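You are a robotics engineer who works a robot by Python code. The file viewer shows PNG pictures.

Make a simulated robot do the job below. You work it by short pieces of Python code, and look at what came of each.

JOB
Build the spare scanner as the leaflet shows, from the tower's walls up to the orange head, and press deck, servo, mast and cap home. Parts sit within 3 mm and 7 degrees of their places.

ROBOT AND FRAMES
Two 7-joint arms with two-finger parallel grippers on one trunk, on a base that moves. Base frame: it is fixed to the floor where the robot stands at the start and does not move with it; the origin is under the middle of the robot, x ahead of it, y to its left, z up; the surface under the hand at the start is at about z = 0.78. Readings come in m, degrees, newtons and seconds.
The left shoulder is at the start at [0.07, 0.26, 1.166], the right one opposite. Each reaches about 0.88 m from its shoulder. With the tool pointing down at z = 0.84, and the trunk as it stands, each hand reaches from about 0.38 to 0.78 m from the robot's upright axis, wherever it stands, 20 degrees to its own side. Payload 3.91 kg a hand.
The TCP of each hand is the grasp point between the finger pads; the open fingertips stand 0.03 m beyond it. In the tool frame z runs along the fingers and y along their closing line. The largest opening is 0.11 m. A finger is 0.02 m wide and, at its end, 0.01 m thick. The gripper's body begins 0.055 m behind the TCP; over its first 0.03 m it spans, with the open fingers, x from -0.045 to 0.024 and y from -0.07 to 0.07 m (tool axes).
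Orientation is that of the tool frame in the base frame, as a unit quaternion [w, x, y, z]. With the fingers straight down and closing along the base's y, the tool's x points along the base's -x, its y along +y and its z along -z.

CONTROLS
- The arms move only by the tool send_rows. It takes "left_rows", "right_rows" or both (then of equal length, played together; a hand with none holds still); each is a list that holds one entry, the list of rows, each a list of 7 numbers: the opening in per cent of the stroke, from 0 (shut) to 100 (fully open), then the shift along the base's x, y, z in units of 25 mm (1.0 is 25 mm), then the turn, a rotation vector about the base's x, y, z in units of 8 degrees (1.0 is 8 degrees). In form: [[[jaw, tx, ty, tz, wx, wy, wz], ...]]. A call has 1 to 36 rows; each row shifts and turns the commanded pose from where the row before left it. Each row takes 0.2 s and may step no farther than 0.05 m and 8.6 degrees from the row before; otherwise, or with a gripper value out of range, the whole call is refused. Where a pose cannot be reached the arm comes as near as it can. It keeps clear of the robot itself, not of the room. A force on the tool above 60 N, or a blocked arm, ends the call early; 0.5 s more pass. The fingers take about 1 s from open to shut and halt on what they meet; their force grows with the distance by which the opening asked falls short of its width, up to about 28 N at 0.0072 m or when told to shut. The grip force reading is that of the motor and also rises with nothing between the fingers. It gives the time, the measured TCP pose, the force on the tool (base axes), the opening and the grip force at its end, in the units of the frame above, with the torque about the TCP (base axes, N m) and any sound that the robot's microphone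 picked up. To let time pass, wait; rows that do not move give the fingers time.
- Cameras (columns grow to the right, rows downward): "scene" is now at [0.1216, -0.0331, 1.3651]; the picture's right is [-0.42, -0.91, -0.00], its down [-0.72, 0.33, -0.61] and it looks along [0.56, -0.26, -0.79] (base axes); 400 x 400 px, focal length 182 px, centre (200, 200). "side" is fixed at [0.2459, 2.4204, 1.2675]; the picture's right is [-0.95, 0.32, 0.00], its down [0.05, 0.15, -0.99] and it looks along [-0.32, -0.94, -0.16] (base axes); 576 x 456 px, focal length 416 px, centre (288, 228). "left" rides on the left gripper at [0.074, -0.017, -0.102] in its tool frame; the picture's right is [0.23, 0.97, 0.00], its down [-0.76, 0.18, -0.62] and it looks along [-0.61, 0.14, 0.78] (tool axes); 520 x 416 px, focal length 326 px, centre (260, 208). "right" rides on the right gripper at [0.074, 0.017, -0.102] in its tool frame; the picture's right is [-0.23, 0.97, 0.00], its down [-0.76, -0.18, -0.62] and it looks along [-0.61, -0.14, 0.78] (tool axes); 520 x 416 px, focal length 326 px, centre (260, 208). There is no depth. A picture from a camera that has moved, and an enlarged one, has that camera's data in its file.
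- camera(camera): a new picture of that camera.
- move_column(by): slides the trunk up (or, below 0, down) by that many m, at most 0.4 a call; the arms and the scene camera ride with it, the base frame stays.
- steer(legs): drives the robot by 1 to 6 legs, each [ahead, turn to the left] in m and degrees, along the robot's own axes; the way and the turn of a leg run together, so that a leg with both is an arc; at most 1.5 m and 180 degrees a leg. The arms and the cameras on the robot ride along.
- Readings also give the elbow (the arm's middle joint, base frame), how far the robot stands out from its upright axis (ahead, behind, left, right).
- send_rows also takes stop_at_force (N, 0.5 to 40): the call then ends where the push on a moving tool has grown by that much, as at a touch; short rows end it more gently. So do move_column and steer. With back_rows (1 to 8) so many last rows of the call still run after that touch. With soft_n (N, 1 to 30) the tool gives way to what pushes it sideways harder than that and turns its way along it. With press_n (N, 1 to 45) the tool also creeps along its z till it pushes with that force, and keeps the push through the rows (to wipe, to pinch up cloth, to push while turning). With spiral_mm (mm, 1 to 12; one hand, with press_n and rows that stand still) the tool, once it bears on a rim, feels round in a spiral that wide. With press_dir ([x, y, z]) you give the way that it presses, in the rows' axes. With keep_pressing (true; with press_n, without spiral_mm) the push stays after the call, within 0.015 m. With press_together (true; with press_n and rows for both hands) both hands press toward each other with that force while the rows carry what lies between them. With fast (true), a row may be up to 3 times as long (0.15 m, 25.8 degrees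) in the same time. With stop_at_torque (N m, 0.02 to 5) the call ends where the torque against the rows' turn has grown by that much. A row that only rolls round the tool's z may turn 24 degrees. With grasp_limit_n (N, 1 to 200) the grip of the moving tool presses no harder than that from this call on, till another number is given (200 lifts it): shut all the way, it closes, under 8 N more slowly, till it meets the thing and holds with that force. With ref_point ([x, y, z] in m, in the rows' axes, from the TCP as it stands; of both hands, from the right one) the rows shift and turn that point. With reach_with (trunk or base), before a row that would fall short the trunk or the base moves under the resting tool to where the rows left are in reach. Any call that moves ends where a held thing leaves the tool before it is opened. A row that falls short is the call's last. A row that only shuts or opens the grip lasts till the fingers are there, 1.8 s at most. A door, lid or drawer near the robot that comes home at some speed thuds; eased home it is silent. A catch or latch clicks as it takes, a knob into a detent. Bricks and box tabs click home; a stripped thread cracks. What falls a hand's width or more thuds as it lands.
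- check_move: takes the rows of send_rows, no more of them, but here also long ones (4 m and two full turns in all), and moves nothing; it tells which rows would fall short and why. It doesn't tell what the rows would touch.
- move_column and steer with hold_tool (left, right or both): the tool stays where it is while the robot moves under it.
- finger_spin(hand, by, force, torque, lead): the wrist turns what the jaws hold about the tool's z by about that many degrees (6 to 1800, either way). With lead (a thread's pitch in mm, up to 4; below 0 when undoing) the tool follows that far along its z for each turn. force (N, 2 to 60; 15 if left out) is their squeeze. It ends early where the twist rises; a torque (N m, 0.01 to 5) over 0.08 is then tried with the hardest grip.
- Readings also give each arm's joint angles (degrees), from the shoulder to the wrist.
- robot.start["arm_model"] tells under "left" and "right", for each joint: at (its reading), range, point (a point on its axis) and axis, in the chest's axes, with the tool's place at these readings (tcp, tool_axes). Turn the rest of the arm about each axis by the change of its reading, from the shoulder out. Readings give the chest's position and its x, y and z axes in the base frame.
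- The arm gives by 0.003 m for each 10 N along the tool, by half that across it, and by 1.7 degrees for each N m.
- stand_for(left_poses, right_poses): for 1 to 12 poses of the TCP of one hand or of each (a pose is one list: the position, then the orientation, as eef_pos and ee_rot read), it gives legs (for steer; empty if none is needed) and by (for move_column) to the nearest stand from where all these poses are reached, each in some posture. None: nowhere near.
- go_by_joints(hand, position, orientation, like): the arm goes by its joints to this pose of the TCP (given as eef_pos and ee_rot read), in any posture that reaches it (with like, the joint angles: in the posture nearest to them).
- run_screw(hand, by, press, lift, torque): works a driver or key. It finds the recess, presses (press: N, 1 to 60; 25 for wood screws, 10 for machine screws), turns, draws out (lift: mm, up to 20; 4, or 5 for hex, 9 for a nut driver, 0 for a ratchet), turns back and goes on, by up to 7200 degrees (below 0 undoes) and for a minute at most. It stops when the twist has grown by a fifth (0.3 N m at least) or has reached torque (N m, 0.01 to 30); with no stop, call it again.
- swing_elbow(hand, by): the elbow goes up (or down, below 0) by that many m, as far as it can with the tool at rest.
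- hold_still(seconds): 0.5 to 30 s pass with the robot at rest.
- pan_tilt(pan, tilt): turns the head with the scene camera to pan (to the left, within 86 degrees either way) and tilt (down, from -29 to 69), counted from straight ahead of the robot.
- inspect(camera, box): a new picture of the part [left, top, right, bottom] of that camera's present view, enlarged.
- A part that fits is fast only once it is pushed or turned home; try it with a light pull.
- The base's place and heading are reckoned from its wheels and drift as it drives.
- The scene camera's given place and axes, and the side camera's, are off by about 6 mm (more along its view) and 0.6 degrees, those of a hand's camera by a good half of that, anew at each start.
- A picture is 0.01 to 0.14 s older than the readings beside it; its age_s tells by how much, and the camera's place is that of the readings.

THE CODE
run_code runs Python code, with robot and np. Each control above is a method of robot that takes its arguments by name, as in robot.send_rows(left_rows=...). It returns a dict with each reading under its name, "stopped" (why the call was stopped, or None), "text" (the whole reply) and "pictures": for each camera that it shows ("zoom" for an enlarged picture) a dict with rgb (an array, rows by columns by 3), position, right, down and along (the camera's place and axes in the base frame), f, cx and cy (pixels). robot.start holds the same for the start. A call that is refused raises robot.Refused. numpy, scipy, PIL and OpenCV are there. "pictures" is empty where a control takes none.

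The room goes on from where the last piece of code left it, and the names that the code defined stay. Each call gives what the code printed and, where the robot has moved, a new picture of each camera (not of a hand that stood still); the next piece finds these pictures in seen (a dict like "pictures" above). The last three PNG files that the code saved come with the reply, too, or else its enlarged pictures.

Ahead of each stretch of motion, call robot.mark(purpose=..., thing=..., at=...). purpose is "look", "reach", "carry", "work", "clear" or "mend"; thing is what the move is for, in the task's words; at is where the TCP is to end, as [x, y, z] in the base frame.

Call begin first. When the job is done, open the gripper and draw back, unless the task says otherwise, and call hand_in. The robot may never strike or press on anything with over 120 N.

Request:
begin()

```text
The code runs in /workdir/runs/start0.
t: 0.0
left_eef_pos: [0.3154, -0.0222, 1.0725]
left_ee_rot: [0.0, 0.001, 1.0, 0.001]
left_contact_force: [0.6, -0.2, 0.6]
left_ft_torque: [0.02, -0.03, 0.01]
left_finger_gap: 0.1098
left_finger_force: 0.1
left_joint angles: [126.8, -2.5, -89.5, 121.7, -67.5, 29.9, -139.5]
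left_elbow: [0.3695, 0.2107, 1.3923]
right_eef_pos: [0.4188, -0.474, 1.1224]
right_ee_rot: [0.001, -0.001, 1.0, -0.001]
right_contact_force: [0.3, 0.8, -0.5]
right_ft_torque: [0.03, 0.0, -0.01]
right_finger_gap: 0.11
right_finger_force: 0.1
right_joint angles: [-16.4, 134.6, 18.0, 109.8, -69.1, 37.9, 130.9]
right_elbow: [0.1755, -0.5262, 1.4206]
trunk travel left (down, up): [-0.676, 0.264]
robot x, y, heading: [0.0018, 0.003, 0.0]
stands out: [0.474, 0.284, 0.323, 0.606]
chest position: [-0.0001, -0.001, 1.1661]
chest axes: [[1.0, 0.0, -0.0001], [0.0, 1.0, 0.0002], [0.0001, -0.0002, 1.0]]
head pan, tilt: [-24.7, 52.1]
at 0 s; pictures: scene, right, left, side
```

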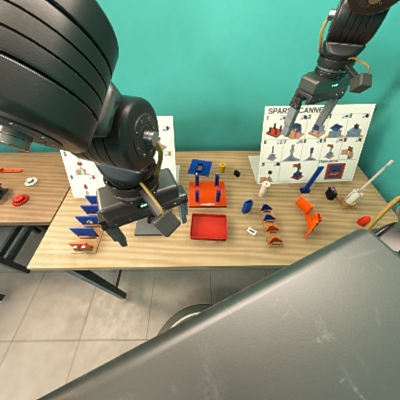

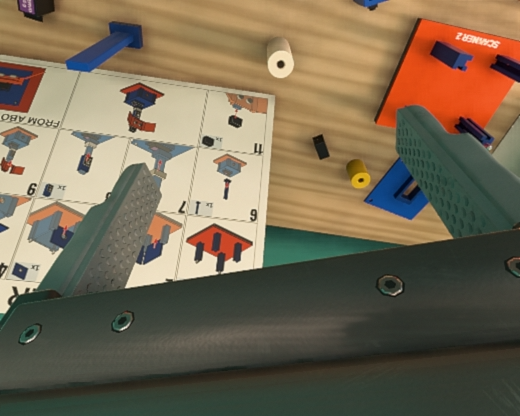

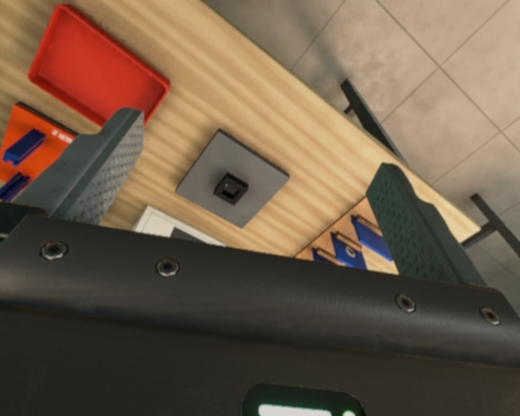

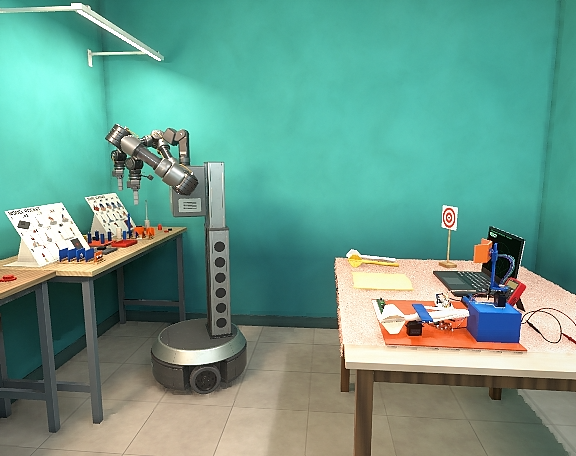

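```python
from PIL import Image
import os
print(os.getcwd())
def save(p,name,scale=1):
    im=Image.fromarray(p['rgb'])
    if scale!=1: im=im.resize((int(im.width*scale),int(im.height*scale)),Image.LANCZOS)
    im.save(name)
r=robot.inspect(camera='scene',box=[250,95,385,195])
print(r['text']); z=r['pictures']['zoom']; print({k:v for k,v in z.items() if k!='rgb'}, z['rgb'].shape)
save(z,'a.png')
r=robot.inspect(camera='right',box=[0,50,280,300]); save(r['pictures']['zoom'],'b.png')
r=robot.inspect(camera='scene',box=[170,145,290,255]); save(r['pictures']['zoom'],'c.png')
print(robot.start.keys())
print(robot.start['arm_model'])
```

```text
/workdir/runs/start0
2.96 times; it has an f, cx and cy of its own
{'position': array([ 0.1216, -0.0331,  1.3651]), 'right': array([-4.176e-01, -9.086e-01, -1.000e-04]), 'down': array([-0.7169,  0.3296, -0.6143]), 'along': array([ 0.5582, -0.2564, -0.7891]), 'f': 540.9, 'cx': -148.1, 'cy': 363.0, 'age_s': 0.089} (400, 400, 3)
dict_keys(['stopped', 'text', 't', 'left_eef_pos', 'left_ee_rot', 'left_contact_force', 'left_ft_torque', 'left_finger_gap', 'left_finger_force', 'left_joint angles', 'left_elbow', 'right_eef_pos', 'right_ee_rot', 'right_contact_force', 'right_ft_torque', 'right_finger_gap', 'right_finger_force', 'right_joint angles', 'right_elbow', 'trunk travel left (down, up)', 'robot x, y, heading', 'stands out', 'chest position', 'chest axes', 'head pan, tilt', 'pictures', 'arm_model'])
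{'left': {'at': [126.83, -2.45, -89.55, 121.75, -67.51, 29.93, -139.52], 'range': [[-66.0, 170.0], [-23.0, 147.0], [-147.0, 147.0], [2.0, 144.0], [-84.0, 84.0], [-115.0, 115.0], [-172.0, 172.0]], 'point': [[0.0698, 0.188, 0.0], [0.0698, 0.2604, 0.0], [0.1606, 0.2556, 0.068], [0.3712, 0.2133, 0.2261], [0.2863, 0.0039, 0.1647], [0.3158, -0.0212, 0.0975], [0.3158, -0.0212, 0.0425]], 'axis': [[0.0, -1.0, 0.0002], [-0.5995, 0.0002, 0.8004], [-0.7996, 0.0426, -0.599], [0.5992, -0.0081, -0.8005], [-0.6595, 0.5619, -0.4993], [0.6486, 0.7612, 0.0], [-0.0003, 0.0002, 1.0]], 'slides': [False, False, False, False, False, False, False], 'tcp': [0.3158, -0.0212, -0.0925], 'tool_axes': [[-1.0, -0.0008, -0.0003], [-0.0008, 1.0, -0.0002], [0.0003, -0.0002, -1.0]]}, 'right': {'at': [-16.37, 134.57, 18.04, 109.81, -69.12, 37.89, 130.89], 'range': [[-66.0, 170.0], [-23.0, 147.0], [-147.0, 147.0], [2.0, 144.0], [-84.0, 84.0], [-115.0, 115.0], [-172.0, 172.0]], 'point': [[0.0698, -0.1875, 0.0001], [0.0698, -0.2599, 0.0001], [0.0923, -0.3408, 0.0766], [0.1748, -0.5227, 0.2532], [0.3881, -0.4377, 0.2071], [0.4193, -0.4737, 0.1459], [0.4193, -0.4738, 0.0909]], 'axis': [[0.0, -1.0, 0.0002], [-0.9595, 0.0001, 0.2816], [0.1976, -0.7123, 0.6735], [-0.1064, 0.6674, 0.7371], [0.5163, -0.5965, 0.6146], [0.7561, 0.6544, 0.0], [0.0004, -0.0004, -1.0]], 'slides': [False, False, False, False, False, False, False], 'tcp': [0.4193, -0.4738, -0.0441], 'tool_axes': [[-1.0, 0.0003, -0.0004], [0.0003, 1.0, -0.0004], [0.0004, -0.0004, -1.0]]}}
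at 0 s; pictures: a.png, b.png, c.png
```

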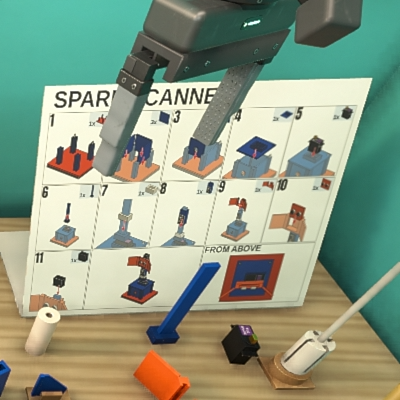

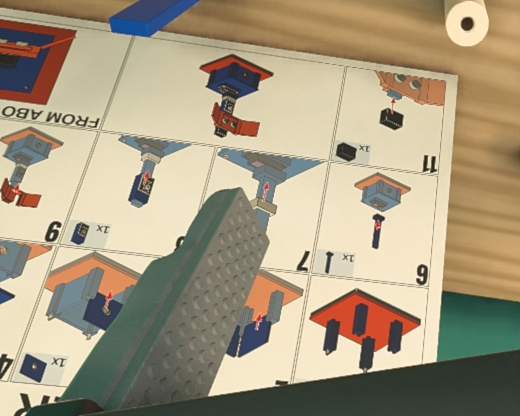

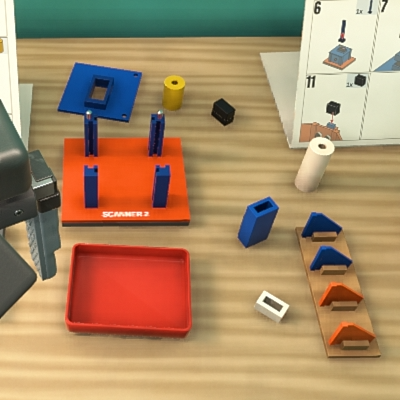

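```python
def zoom(cam,box):
    r=robot.inspect(camera=cam,box=box); return r['pictures']['zoom']
def tile(ims,cols,name):
    ims=[np.asarray(i) for i in ims]
    h=max(i.shape[0] for i in ims); w=max(i.shape[1] for i in ims)
    rows=(len(ims)+cols-1)//cols
    out=np.zeros((rows*h,cols*w,3),np.uint8)
    for k,i in enumerate(ims):
        out[(k//cols)*h:(k//cols)*h+i.shape[0],(k%cols)*w:(k%cols)*w+i.shape[1]]=i
    Image.fromarray(out).save(name)
def up(a,s): 
    im=Image.fromarray(a); return np.asarray(im.resize((int(im.width*s),int(im.height*s)),Image.LANCZOS))
ims=[up(zoom('scene',b)['rgb'],1.6) for b in ([260,108,320,168],[315,105,375,165],[255,135,315,195],[305,135,365,195])]
tile(ims,2,'a.png')
ims=[up(zoom('scene',b)['rgb'],1.6) for b in ([180,152,245,217],[235,180,300,245],[285,180,350,245],[320,160,400,240])]
tile(ims,2,'b.png')
ims=[up(zoom('scene',b)['rgb'],1.6) for b in ([55,190,125,260],[120,195,190,265],[0,150,80,230],[50,105,190,205])]
tile(ims,2,'c.png')
```

```text
at 0 s; pictures: a.png, b.png, c.png
```

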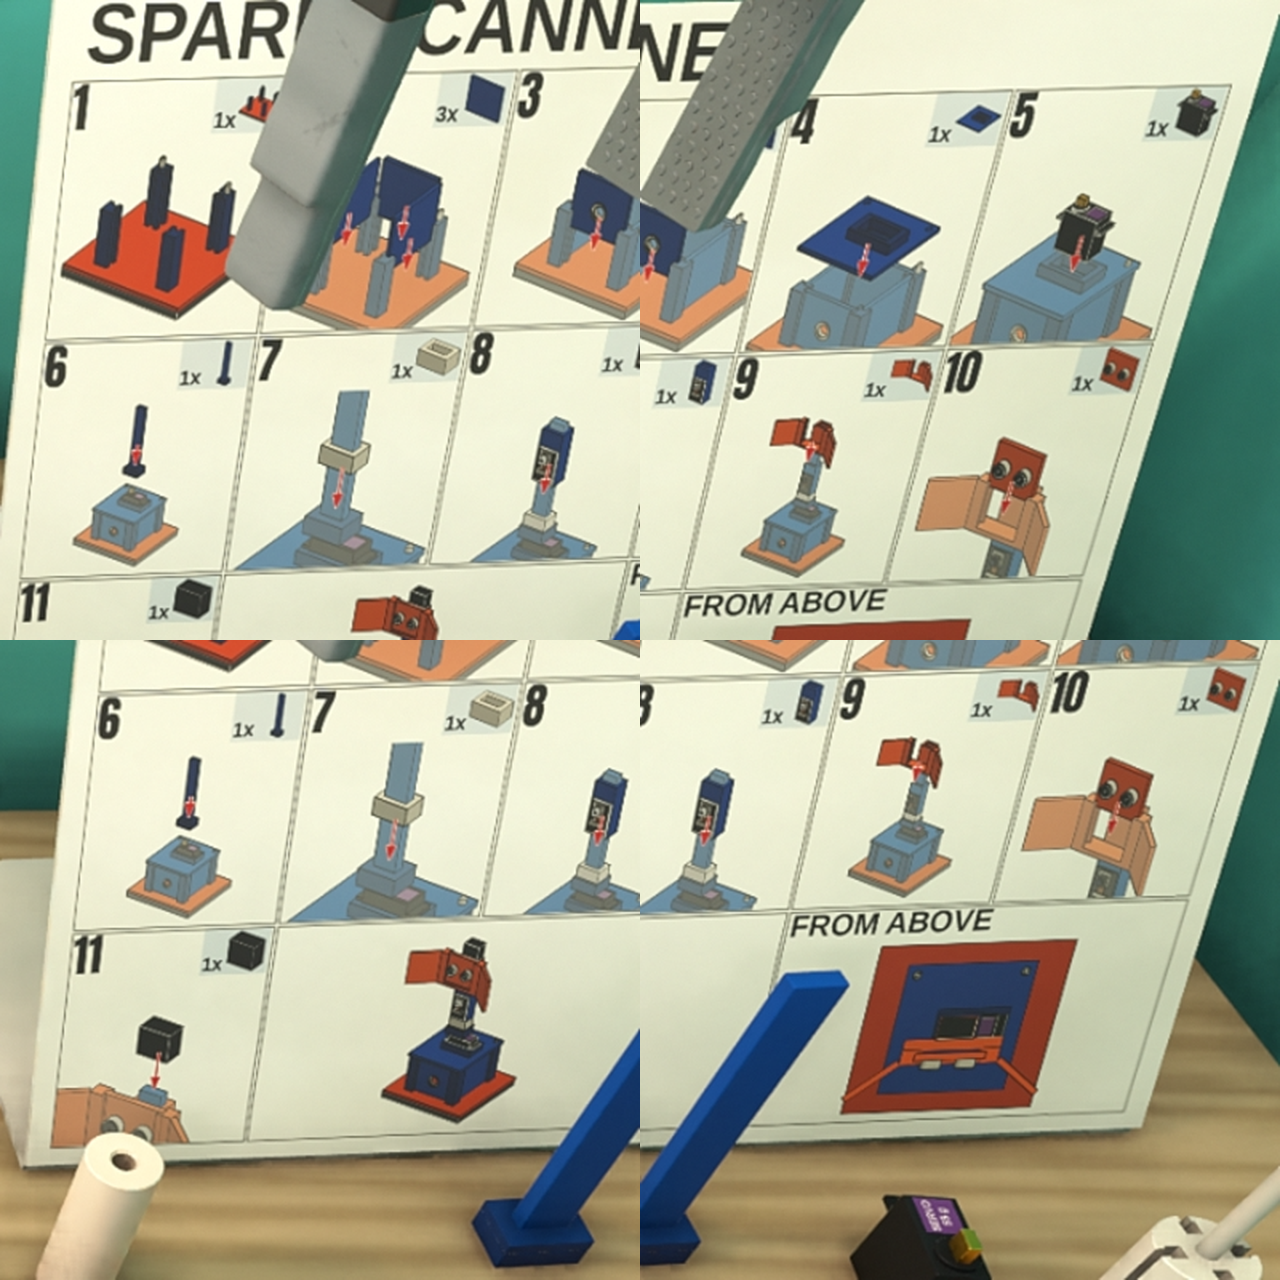

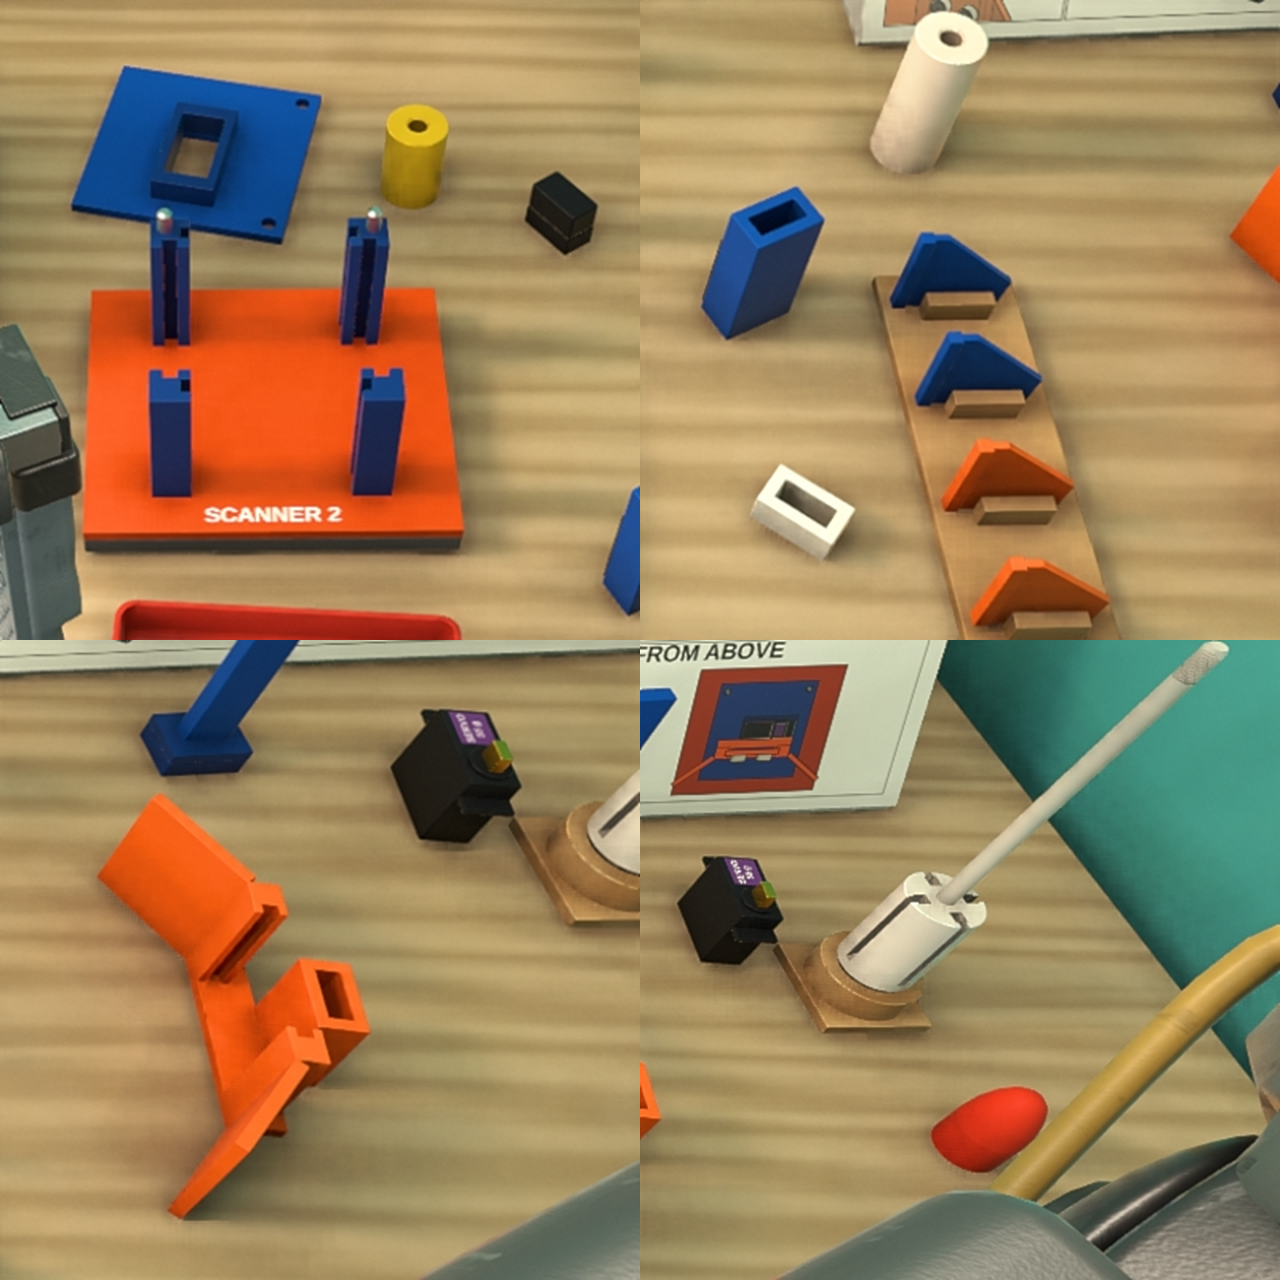

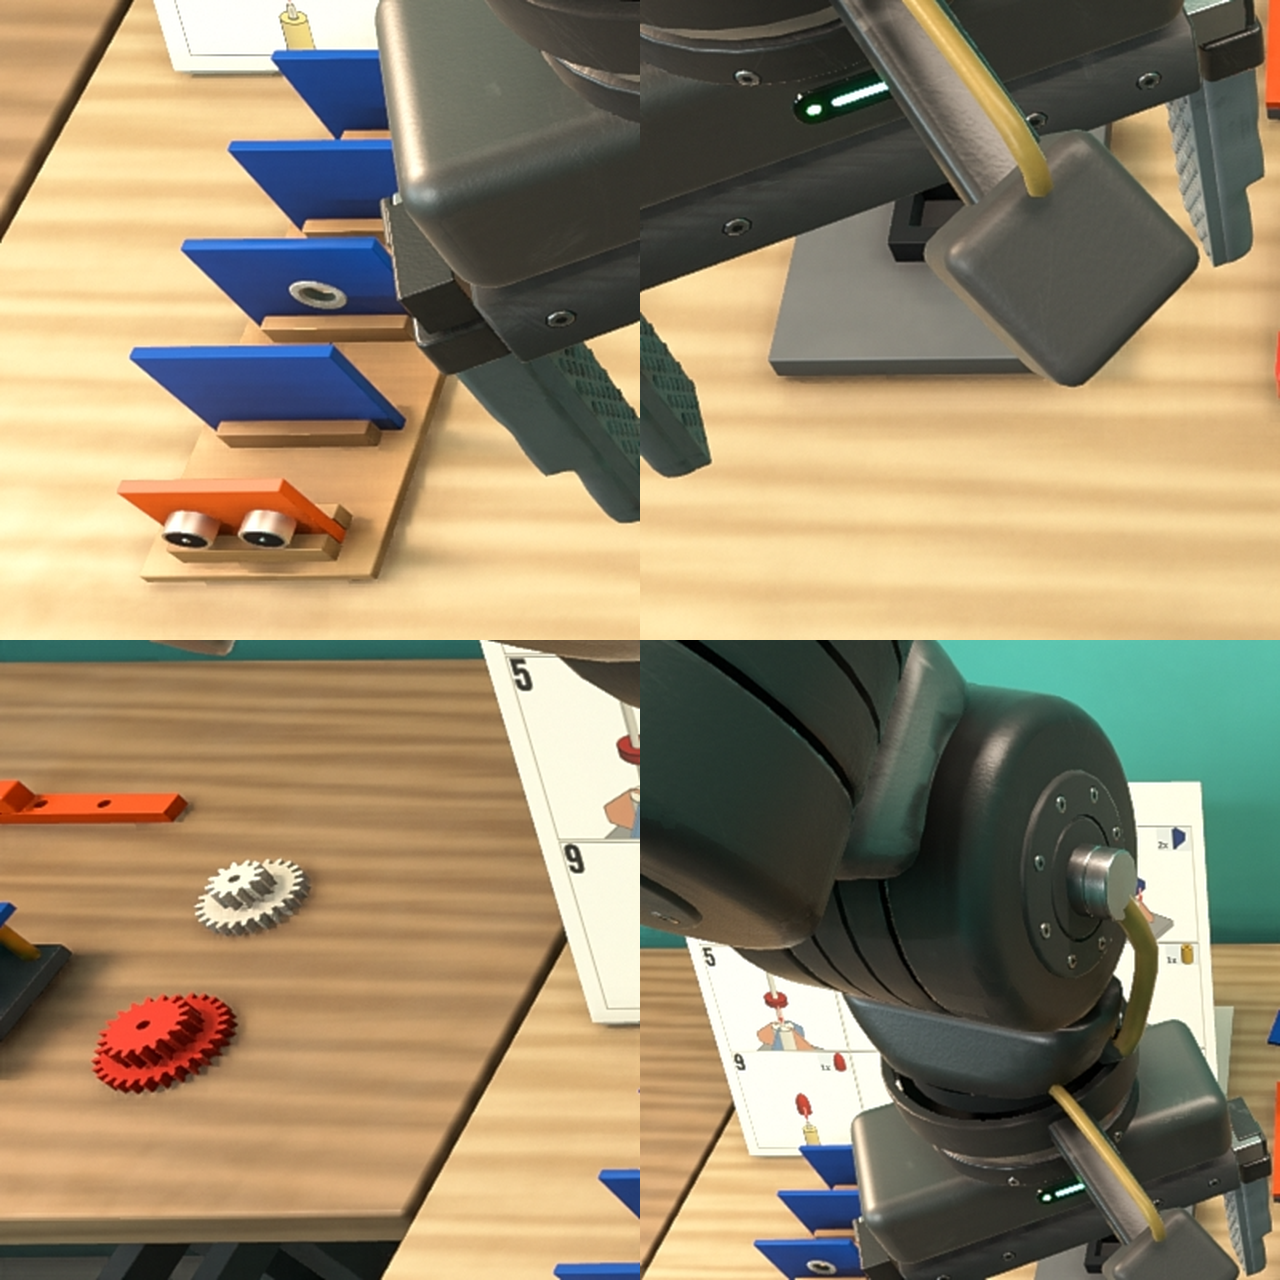

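```python
S0=robot.start
ims=[up(np.rot90(zoom('right',b)['rgb'],2).copy(),1.3) for b in ([185,215,272,285],[100,205,190,277],[20,195,107,265],[100,70,187,140],[0,55,80,119],[50,125,137,195])]
tile(ims,2,'a.png')
ims=[up(np.rot90(zoom('right',b)['rgb'],2).copy(),1.3) for b in ([400,10,520,106],[420,80,520,160],[350,145,450,225],[290,120,377,190],[60,5,150,77],[0,0,87,70])]
tile(ims,2,'b.png')
ims=[up(zoom('side',b)['rgb'],1.15) for b in ([40,210,136,286],[85,185,181,261],[440,220,560,350],[0,190,100,270])]
tile(ims,2,'c.png')
```

```text
at 0 s; pictures: a.png, b.png, c.png
```

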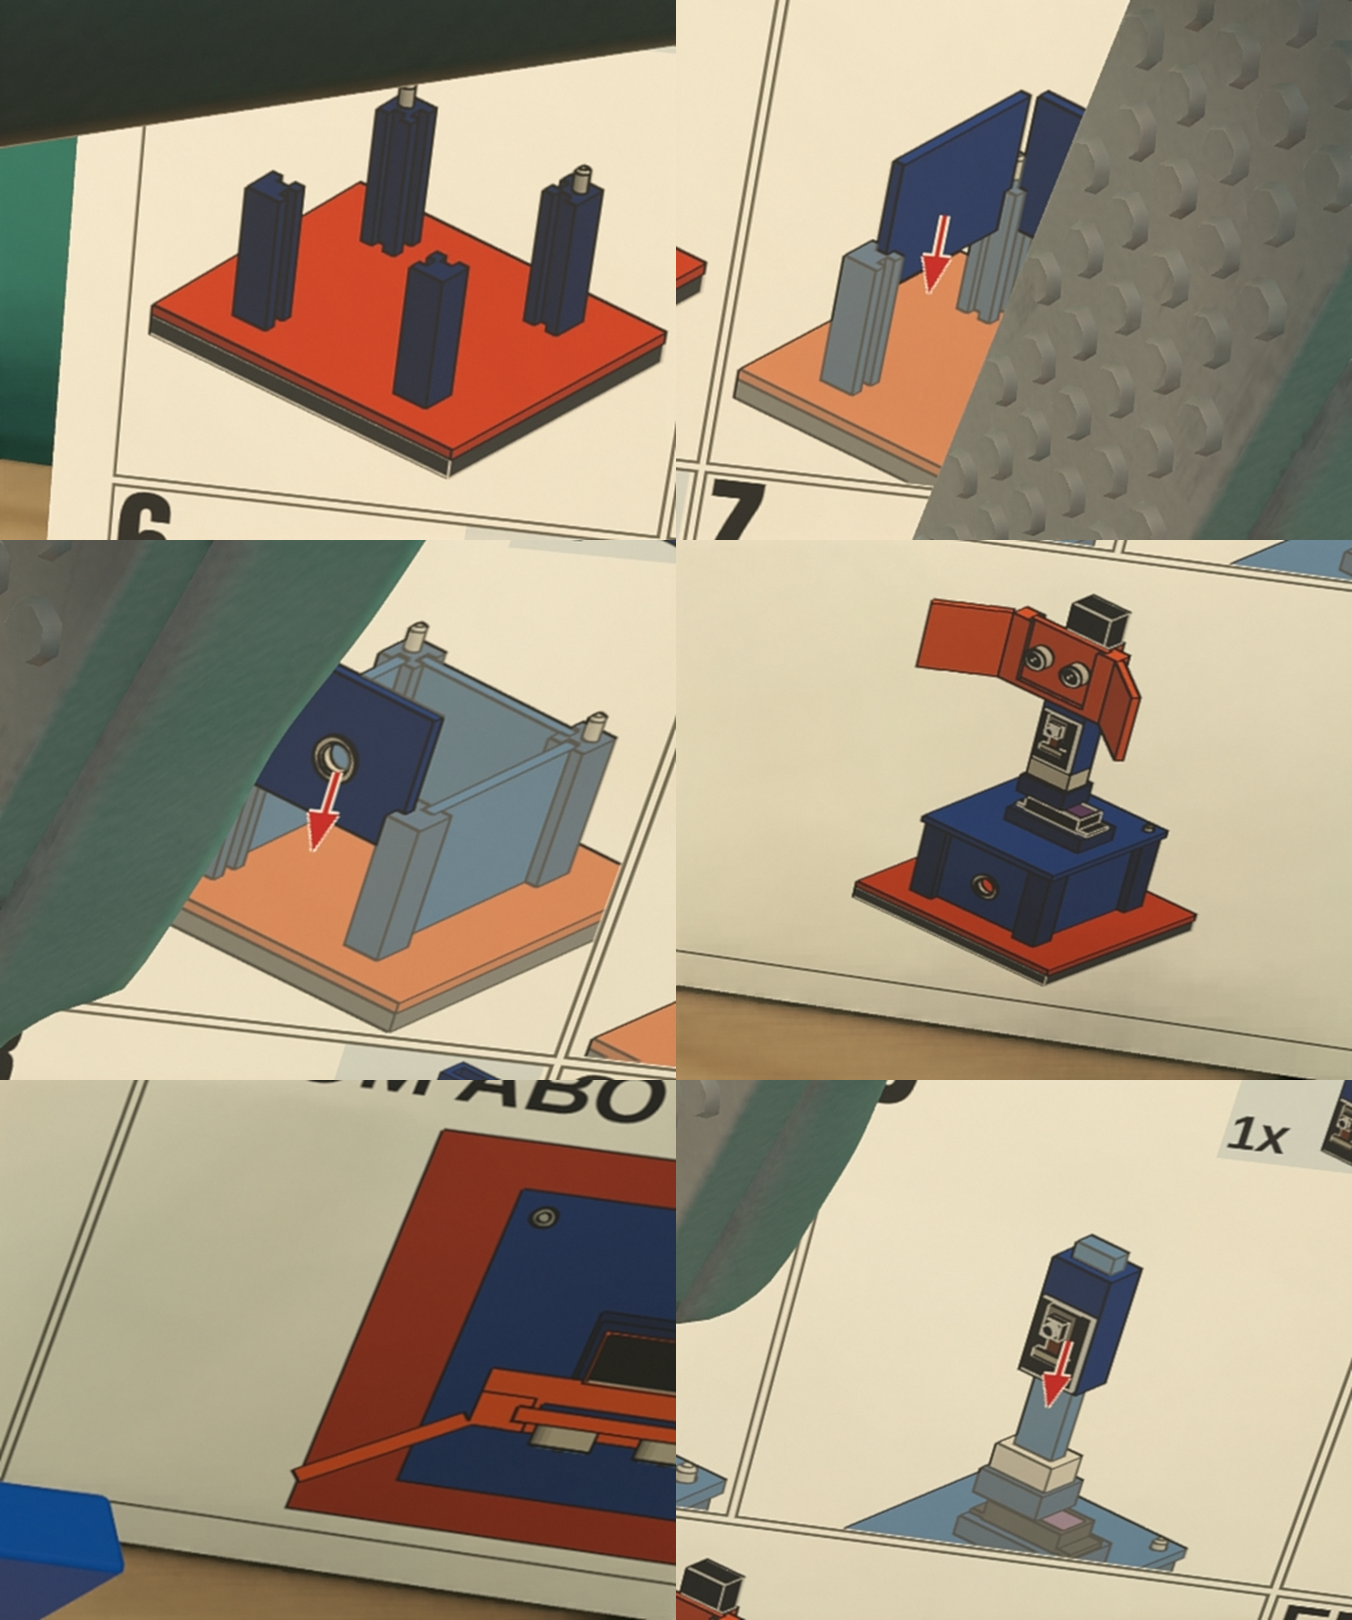

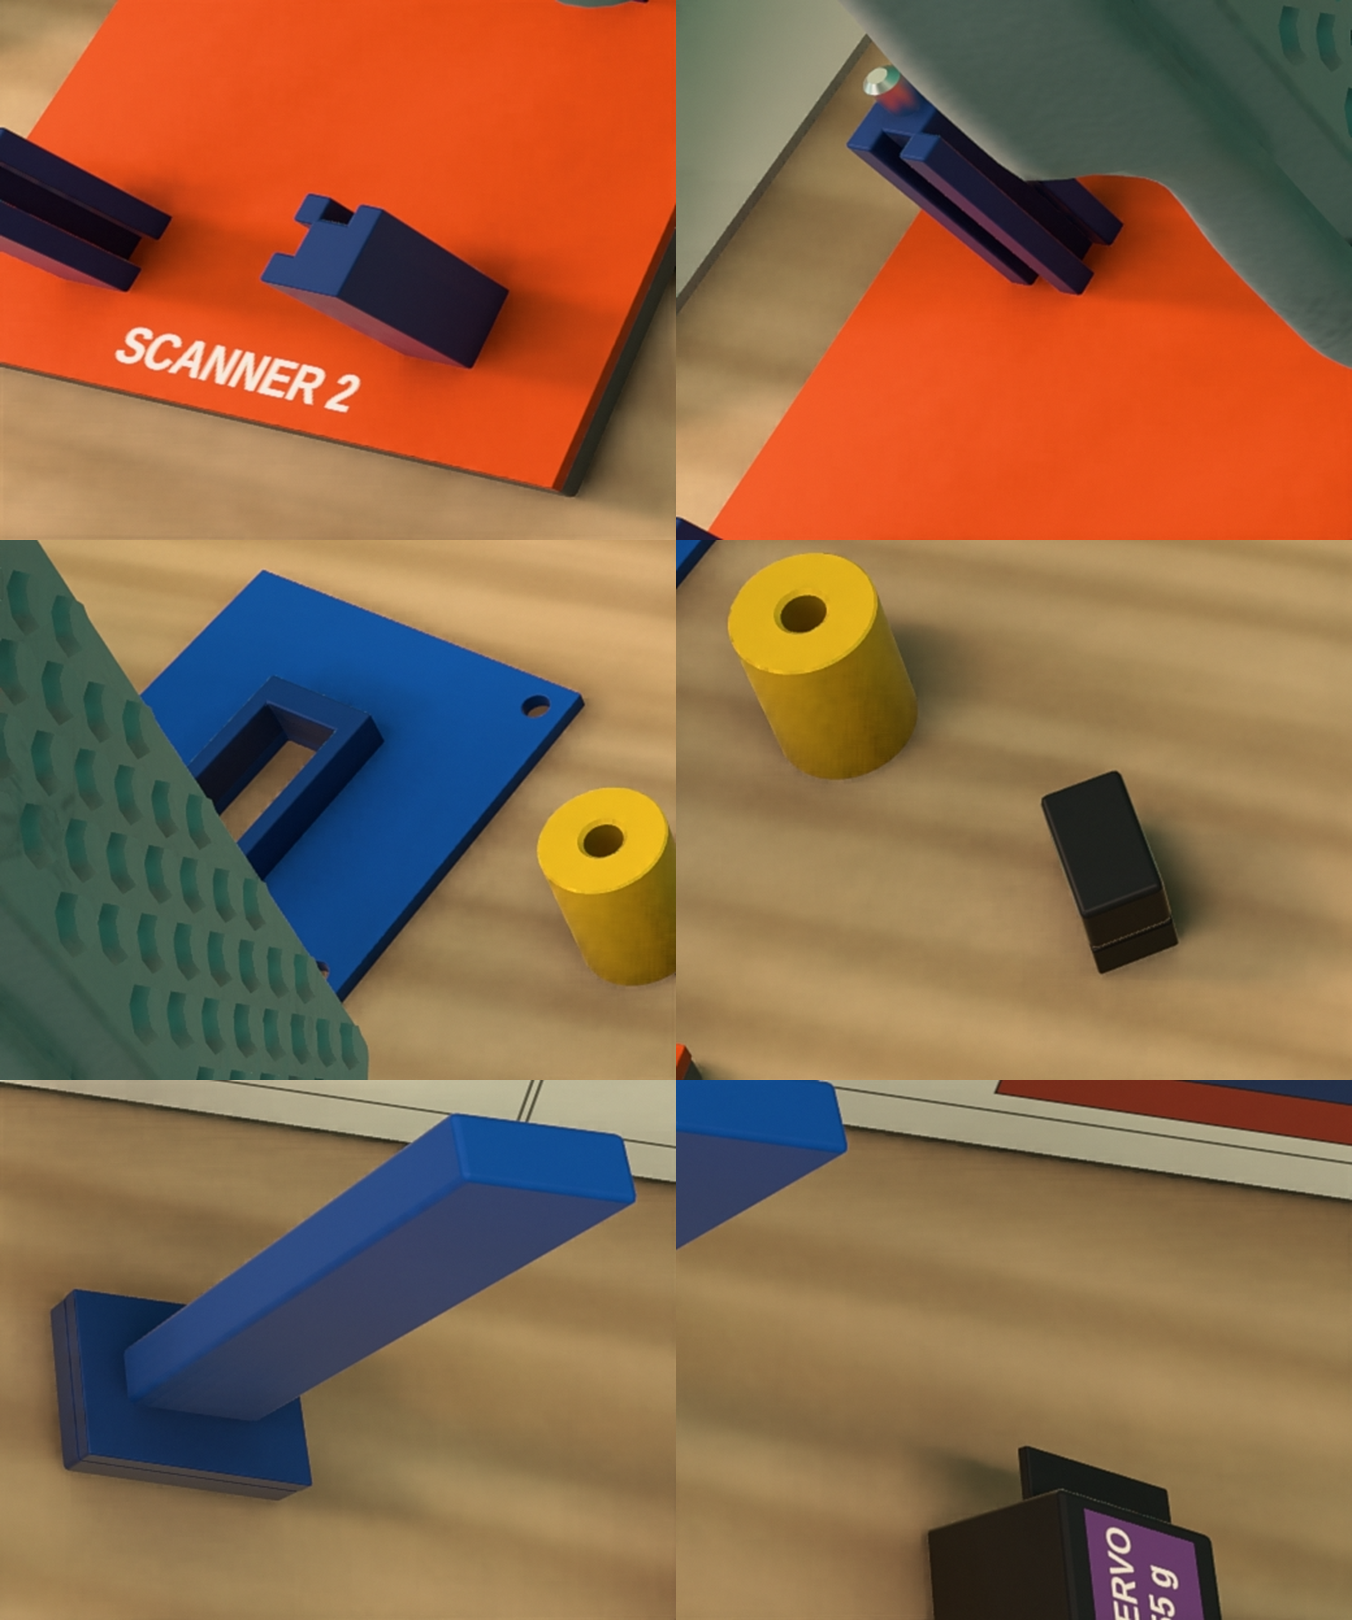

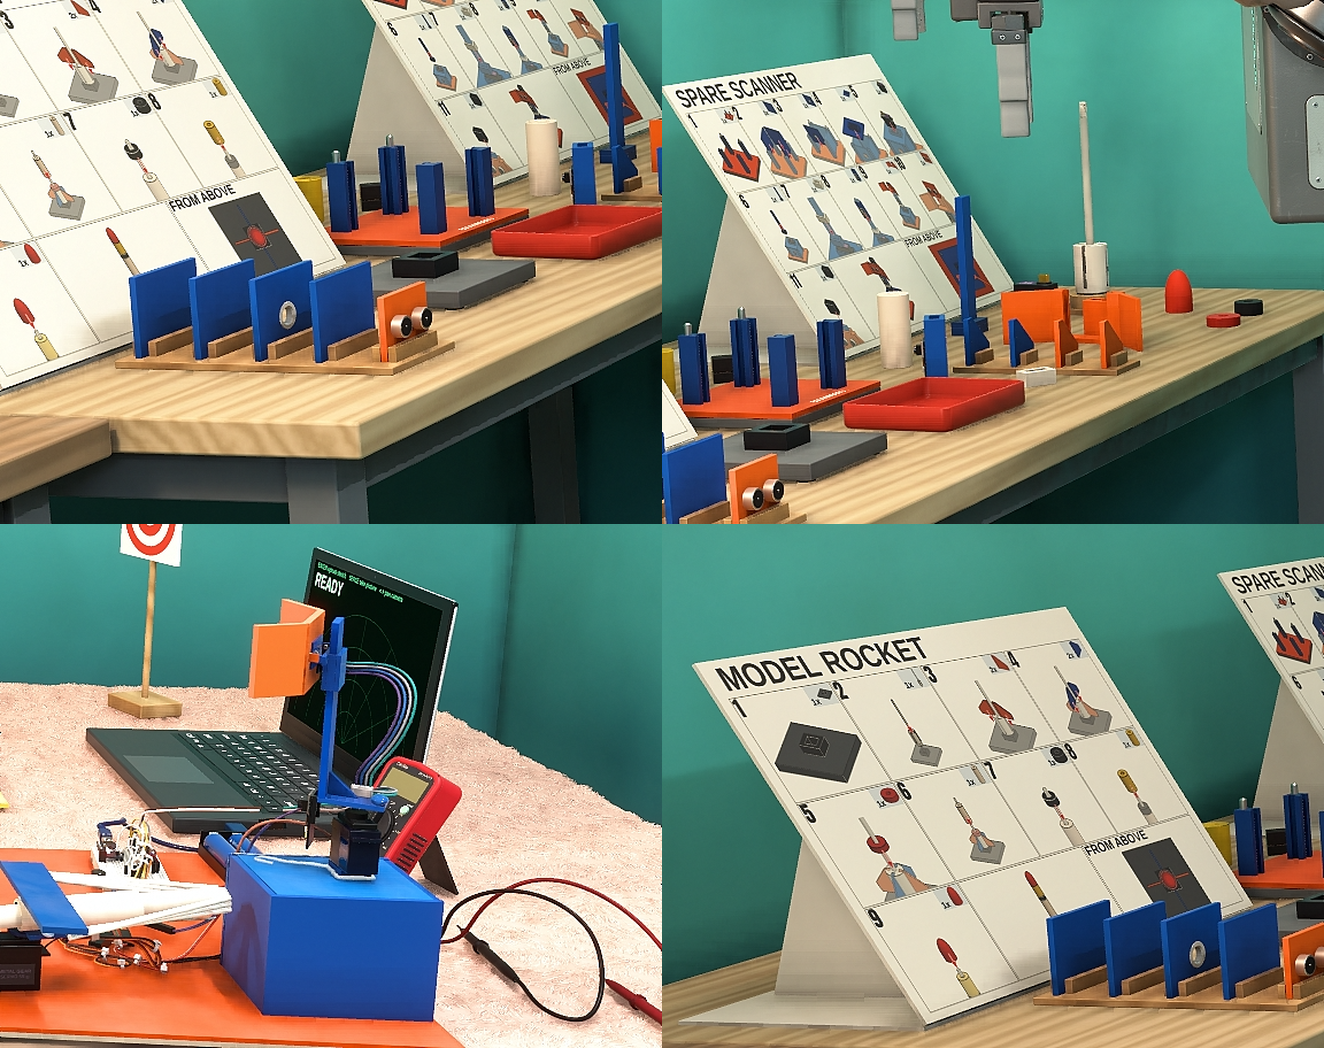

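```python
import cv2, time, pickle
from scipy.spatial.transform import Rotation as Rot
from scipy.optimize import least_squares
SZ={'scene':(400,400),'side':(576,456),'left':(520,416),'right':(520,416)}
for c in SZ: print(c,{k:v for k,v in S0['pictures'][c].items() if k!='rgb'})
t0=time.time()
z=zoom('right',[0,0,104,83.2]); print({k:v for k,v in z.items() if k!='rgb'},time.time()-t0)
z=zoom('right',[104,83,208,166]); print({k:v for k,v in z.items() if k!='rgb'},time.time()-t0)
z=zoom('right',[100,80,230,184]); print({k:v for k,v in z.items() if k!='rgb'},time.time()-t0)
z=zoom('scene',[100,80,180,160]); print({k:v for k,v in z.items() if k!='rgb'},time.time()-t0)
```

```text
scene {'position': array([ 0.1216, -0.0331,  1.3651]), 'right': array([-4.176e-01, -9.086e-01, -1.000e-04]), 'down': array([-0.7169,  0.3296, -0.6143]), 'along': array([ 0.5582, -0.2564, -0.7891]), 'f': 182.5, 'cx': 200.0, 'cy': 200.0, 'age_s': 0.089}
side {'position': array([0.2459, 2.4204, 1.2675]), 'right': array([-0.9474,  0.3201,  0.    ]), 'down': array([ 0.0498,  0.1475, -0.9878]), 'along': array([-0.3162, -0.9358, -0.1557]), 'f': 415.7, 'cx': 288.0, 'cy': 228.0, 'age_s': 0.087}
left {'position': array([ 0.2429, -0.0395,  1.1763]), 'right': array([-2.280e-01,  9.737e-01,  2.000e-04]), 'down': array([0.7611, 0.1782, 0.6237]), 'along': array([ 0.6072,  0.1424, -0.7816]), 'f': 326.0, 'cx': 260.0, 'cy': 208.0, 'age_s': 0.111}
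right {'position': array([ 0.3452, -0.4589,  1.2234]), 'right': array([0.2268, 0.974 , 0.0023]), 'down': array([ 0.7624, -0.179 ,  0.6219]), 'along': array([ 0.6062, -0.1393, -0.7831]), 'f': 326.0, 'cx': 260.0, 'cy': 208.0, 'age_s': 0.114}
{'position': array([ 0.3452, -0.4589,  1.2234]), 'right': array([0.2268, 0.974 , 0.0023]), 'down': array([ 0.7624, -0.179 ,  0.6219]), 'along': array([ 0.6062, -0.1393, -0.7831]), 'f': 1630.1, 'cx': 1300.0, 'cy': 1040.0, 'age_s': 0.114} 0.6603310108184814
{'position': array([ 0.3452, -0.4589,  1.2234]), 'right': array([0.2268, 0.974 , 0.0023]), 'down': array([ 0.7624, -0.179 ,  0.6219]), 'along': array([ 0.6062, -0.1393, -0.7831]), 'f': 1630.1, 'cx': 780.0, 'cy': 625.5, 'age_s': 0.114} 1.0555896759033203
{'position': array([ 0.3452, -0.4589,  1.2234]), 'right': array([0.2268, 0.974 , 0.0023]), 'down': array([ 0.7624, -0.179 ,  0.6219]), 'along': array([ 0.6062, -0.1393, -0.7831]), 'f': 1304.1, 'cx': 640.0, 'cy': 512.0, 'age_s': 0.114} 1.4421072006225586
{'position': array([ 0.1216, -0.0331,  1.3651]), 'right': array([-4.176e-01, -9.086e-01, -1.000e-04]), 'down': array([-0.7169,  0.3296, -0.6143]), 'along': array([ 0.5582, -0.2564, -0.7891]), 'f': 912.7, 'cx': 500.0, 'cy': 600.0, 'age_s': 0.089} 1.8192481994628906
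at 0 s; pictures: 034_zoom.png, 035_zoom.png, 036_zoom.png
```

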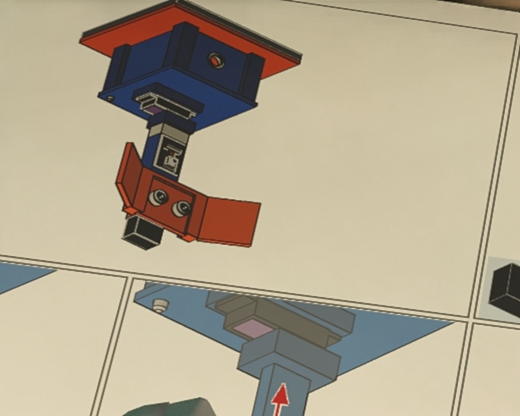

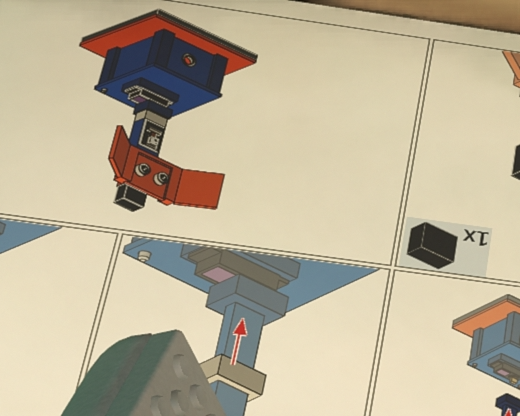

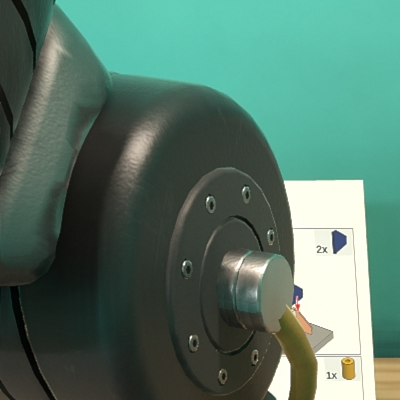

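```python
from PIL import ImageDraw
F0={'scene':182.54,'side':415.7,'left':326.02,'right':326.02}
M={}
ST=dict(S0)
def quat2R(q): return Rot.from_quat([q[1],q[2],q[3],q[0]]).as_matrix()
def R2quat(R):
    q=Rot.from_matrix(R).as_quat(); return [q[3],q[0],q[1],q[2]]
def mosaic(cam,name,box=None,K=6):
    W,H=SZ[cam]
    base=robot.camera(camera=cam)['pictures'][cam]
    big=cv2.resize(base['rgb'],(W*K,H*K),interpolation=cv2.INTER_CUBIC)
    if box is None: box=[0,0,W,H]
    for i in range(K):
        for j in range(K):
            b=[i*W/K,j*H/K,(i+1)*W/K,(j+1)*H/K]
            if b[2]<=box[0] or b[0]>=box[2] or b[3]<=box[1] or b[1]>=box[3]: continue
            z=zoom(cam,b)
            ox=W*K/2-z['cx']; oy=H*K/2-z['cy']
            assert abs(ox-i*W)<0.3 and abs(oy-j*H)<0.3,(ox,oy,i,j)
            big[j*H:(j+1)*H,i*W:(i+1)*W]=z['rgb']
    p=dict(base); p['rgb']=big; p['f']=z['f']; p['cx']=W*K/2; p['cy']=H*K/2; p['cam']=cam
    p['st']={k:v for k,v in ST.items() if k not in('pictures','arm_model')}
    R=np.array([p['right'],p['down'],p['along']]).T
    U,_,Vt=np.linalg.svd(R); p['R0']=U@Vt; p['p0']=np.array(p['position']); p['R']=p['R0'].copy(); p['p']=p['p0'].copy()
    M[name]=p
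    return p
def ray(p,u,v):
    d=p['R']@np.array([(u-p['cx'])/p['f'],(v-p['cy'])/p['f'],1.]); return d/np.linalg.norm(d)
def hit(p,u,v,z):
    d=ray(p,u,v); return p['p']+d*(z-p['p'][2])/d[2]
def proj(p,P):
    q=(np.asarray(P)-p['p'])@p['R']
    return np.stack([p['cx']+p['f']*q[...,0]/q[...,2],p['cy']+p['f']*q[...,1]/q[...,2]],-1)
def tri(obs):
    A=np.zeros((3,3));b=np.zeros(3)
    for p,u,v in obs:
        d=ray(p,u,v);N=np.eye(3)-np.outer(d,d);A+=N;b+=N@p['p']
    X=np.linalg.solve(A,b)
    return X,[np.round(proj(p,X)-[u,v],1) for p,u,v in obs]
for c in SZ: mosaic(c,c+'0'); print(c,M[c+'0']['f'])
def crop(p,box,scale=1.0,step=50,marks=None,lines=None):
    x0,y0,x1,y1=[int(v) for v in box]
    im=Image.fromarray(p['rgb']).crop((x0,y0,x1,y1))
    im=im.resize((int((x1-x0)*scale),int((y1-y0)*scale)),Image.BICUBIC)
    d=ImageDraw.Draw(im)
    if step:
        for x in range((x0//step+1)*step,x1,step):
            d.line([((x-x0)*scale,0),((x-x0)*scale,6)],fill=(255,255,255)); d.text(((x-x0)*scale+2,6),str(x),fill=(255,255,255))
        for y in range((y0//step+1)*step,y1,step):
            d.line([(0,(y-y0)*scale),(6,(y-y0)*scale)],fill=(255,255,255)); d.text((8,(y-y0)*scale-4),str(y),fill=(255,255,255))
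    a=np.asarray(im).copy()
    T=lambda q:(int(round(((q[0]-x0)*scale-0.5)*16)),int(round(((q[1]-y0)*scale-0.5)*16)))
    if lines is not None:
        for l in lines:
            col=l[2] if len(l)>2 else (0,255,0)
            if max(abs(np.array(l[0])).max(),abs(np.array(l[1])).max())<1e5: cv2.line(a,T(l[0]),T(l[1]),col,1,cv2.LINE_AA,4)
    if marks is not None:
        for m in marks: cv2.circle(a,T(m),40,(255,0,255),1,cv2.LINE_AA,4)
    return a
def ortho(p,c,yaw,w,h,z,res):
    # picture up = heading yaw ; right = to the right of it
    f=np.array([np.cos(yaw),np.sin(yaw),0]); r=np.array([np.sin(yaw),-np.cos(yaw),0])
    nx,ny=int(w/res),int(h/res)
    X,Y=np.meshgrid((np.arange(nx)+.5)*res-w/2,h/2-(np.arange(ny)+.5)*res)
    P=np.array([c[0],c[1],z])+X[...,None]*r+Y[...,None]*f
    q=(proj(p,P)-0.5).astype(np.float32)
    return cv2.remap(p['rgb'],q[...,0],q[...,1],cv2.INTER_CUBIC)
def sv(a,n): Image.fromarray(np.ascontiguousarray(a)).save(n)
sv(ortho(M['scene0'],[0.55,-0.25],np.radians(-24.7),1.5,0.7,0.78,0.001),'a.png')
sv(crop(M['scene0'],[1080,900,1700,1500],2),'b.png')
sv(crop(M['right0'],[1800,0,3120,1400],1,100),'c.png')
```

```text
Traceback (most recent call last):
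  File "code5", line 41, in <module>
    for c in SZ: mosaic(c,c+'0'); print(c,M[c+'0']['f'])
                 ~~~~~~^^^^^^^^^
  File "code5", line 20, in mosaic
    assert abs(ox-i*W)<0.3 and abs(oy-j*H)<0.3,(ox,oy,i,j)
           ^^^^^^^^^^^^^^^^^^^^^^^^^^^^^^^^^^^
AssertionError: (0.599999999999909, 0.599999999999909, 0, 0)
at 0 s; pictures: 038_zoom.png
```

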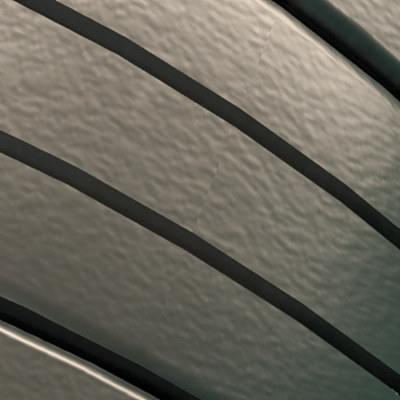

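```python
def mosaic(cam,name,box=None,K=6):
    W,H=SZ[cam]
    base=robot.camera(camera=cam)['pictures'][cam]
    big=cv2.resize(base['rgb'],(W*K,H*K),interpolation=cv2.INTER_CUBIC)
    f=F0[cam]*K
    if box is None: box=[0,0,W,H]
    tw={'scene':68,'side':96,'left':87.5,'right':87.5}[cam]; th=tw*H/W
    bx0,by0,bx1,by1=max(0,box[0]),max(0,box[1]),min(W,box[2]),min(H,box[3])
    def starts(a,b,t,L):
        n=max(1,int(np.ceil((b-a-0.8)/(t-0.8))))
        if n==1: return [min(max(0,round((a+b)/2-t/2)),L-t)]
        return [round(v*2)/2 for v in np.linspace(a,b-t,n)]
    for x in starts(bx0,bx1,tw,W):
        for y in starts(by0,by1,th,H):
            x=min(x,W-tw);y=min(y,H-th)
            z=zoom(cam,[float(x),float(y),float(x+tw),float(y+th)])
            s=f/z['f']
            A=np.array([[s,0,W*K/2+s*(0.5-z['cx'])-0.5],[0,s,H*K/2+s*(0.5-z['cy'])-0.5]])
            x0=max(0,int(np.ceil(A[0,2])));y0=max(0,int(np.ceil(A[1,2])));x1=min(W*K,int(A[0,2]+s*(W-1))+1);y1=min(H*K,int(A[1,2]+s*(H-1))+1)
            A[0,2]-=x0;A[1,2]-=y0
            big[y0:y1,x0:x1]=cv2.warpAffine(z['rgb'],A,(x1-x0,y1-y0),flags=cv2.INTER_CUBIC,borderMode=cv2.BORDER_REPLICATE)
    p=dict(base); p['rgb']=big; p['f']=f; p['cx']=W*K/2; p['cy']=H*K/2; p['cam']=cam
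    p['st']={k:v for k,v in ST.items() if k not in('pictures','arm_model')}
    R=np.array([p['right'],p['down'],p['along']]).T
    U,_,Vt=np.linalg.svd(R); p['R0']=U@Vt; p['p0']=np.array(p['position']); p['R']=p['R0'].copy(); p['p']=p['p0'].copy()
    M[name]=p
    return p
for c in SZ: mosaic(c,c+'0'); print(c,M[c+'0']['f'])
def crop(p,box,scale=1.0,step=50,marks=None,lines=None):
    x0,y0,x1,y1=[int(v) for v in box]
    im=Image.fromarray(p['rgb']).crop((x0,y0,x1,y1))
    im=im.resize((int((x1-x0)*scale),int((y1-y0)*scale)),Image.BICUBIC)
    d=ImageDraw.Draw(im)
    if step:
        for x in range((x0//step+1)*step,x1,step):
            d.line([((x-x0)*scale,0),((x-x0)*scale,6)],fill=(255,255,255)); d.text(((x-x0)*scale+2,6),str(x),fill=(255,255,255))
        for y in range((y0//step+1)*step,y1,step):
            d.line([(0,(y-y0)*scale),(6,(y-y0)*scale)],fill=(255,255,255)); d.text((8,(y-y0)*scale-4),str(y),fill=(255,255,255))
    a=np.asarray(im).copy()
    T=lambda q:(int(round(((q[0]-x0)*scale-0.5)*16)),int(round(((q[1]-y0)*scale-0.5)*16)))
    if lines is not None:
        for l in lines:
            col=l[2] if len(l)>2 else (0,255,0)
            if max(abs(np.array(l[0])).max(),abs(np.array(l[1])).max())<1e5: cv2.line(a,T(l[0]),T(l[1]),col,1,cv2.LINE_AA,4)
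    if marks is not None:
        for m in marks: cv2.circle(a,T(m),40,(255,0,255),1,cv2.LINE_AA,4)
    return a
def ortho(p,c,yaw,w,h,z,res):
    f=np.array([np.cos(yaw),np.sin(yaw),0]); r=np.array([np.sin(yaw),-np.cos(yaw),0])
    nx,ny=int(round(w/res)),int(round(h/res))
    X,Y=np.meshgrid((np.arange(nx)+.5)*res-w/2,h/2-(np.arange(ny)+.5)*res)
    P=np.array([c[0],c[1],z])+X[...,None]*r+Y[...,None]*f
    q=(proj(p,P)-0.5).astype(np.float32)
    return cv2.remap(p['rgb'],q[...,0],q[...,1],cv2.INTER_CUBIC)
def sv(a,n): Image.fromarray(np.ascontiguousarray(a)).save(n)
sv(ortho(M['scene0'],[0.55,-0.25],np.radians(-24.7),1.5,0.7,0.78,0.001),'a.png')
sv(crop(M['scene0'],[1080,900,1700,1500],2),'b.png')
sv(crop(M['right0'],[1800,0,3120,1400],1,100),'c.png')
```

```text
scene 1095.24
side 2494.2
left 1956.12
right 1956.12
at 0 s; pictures: a.png, b.png, c.png
```

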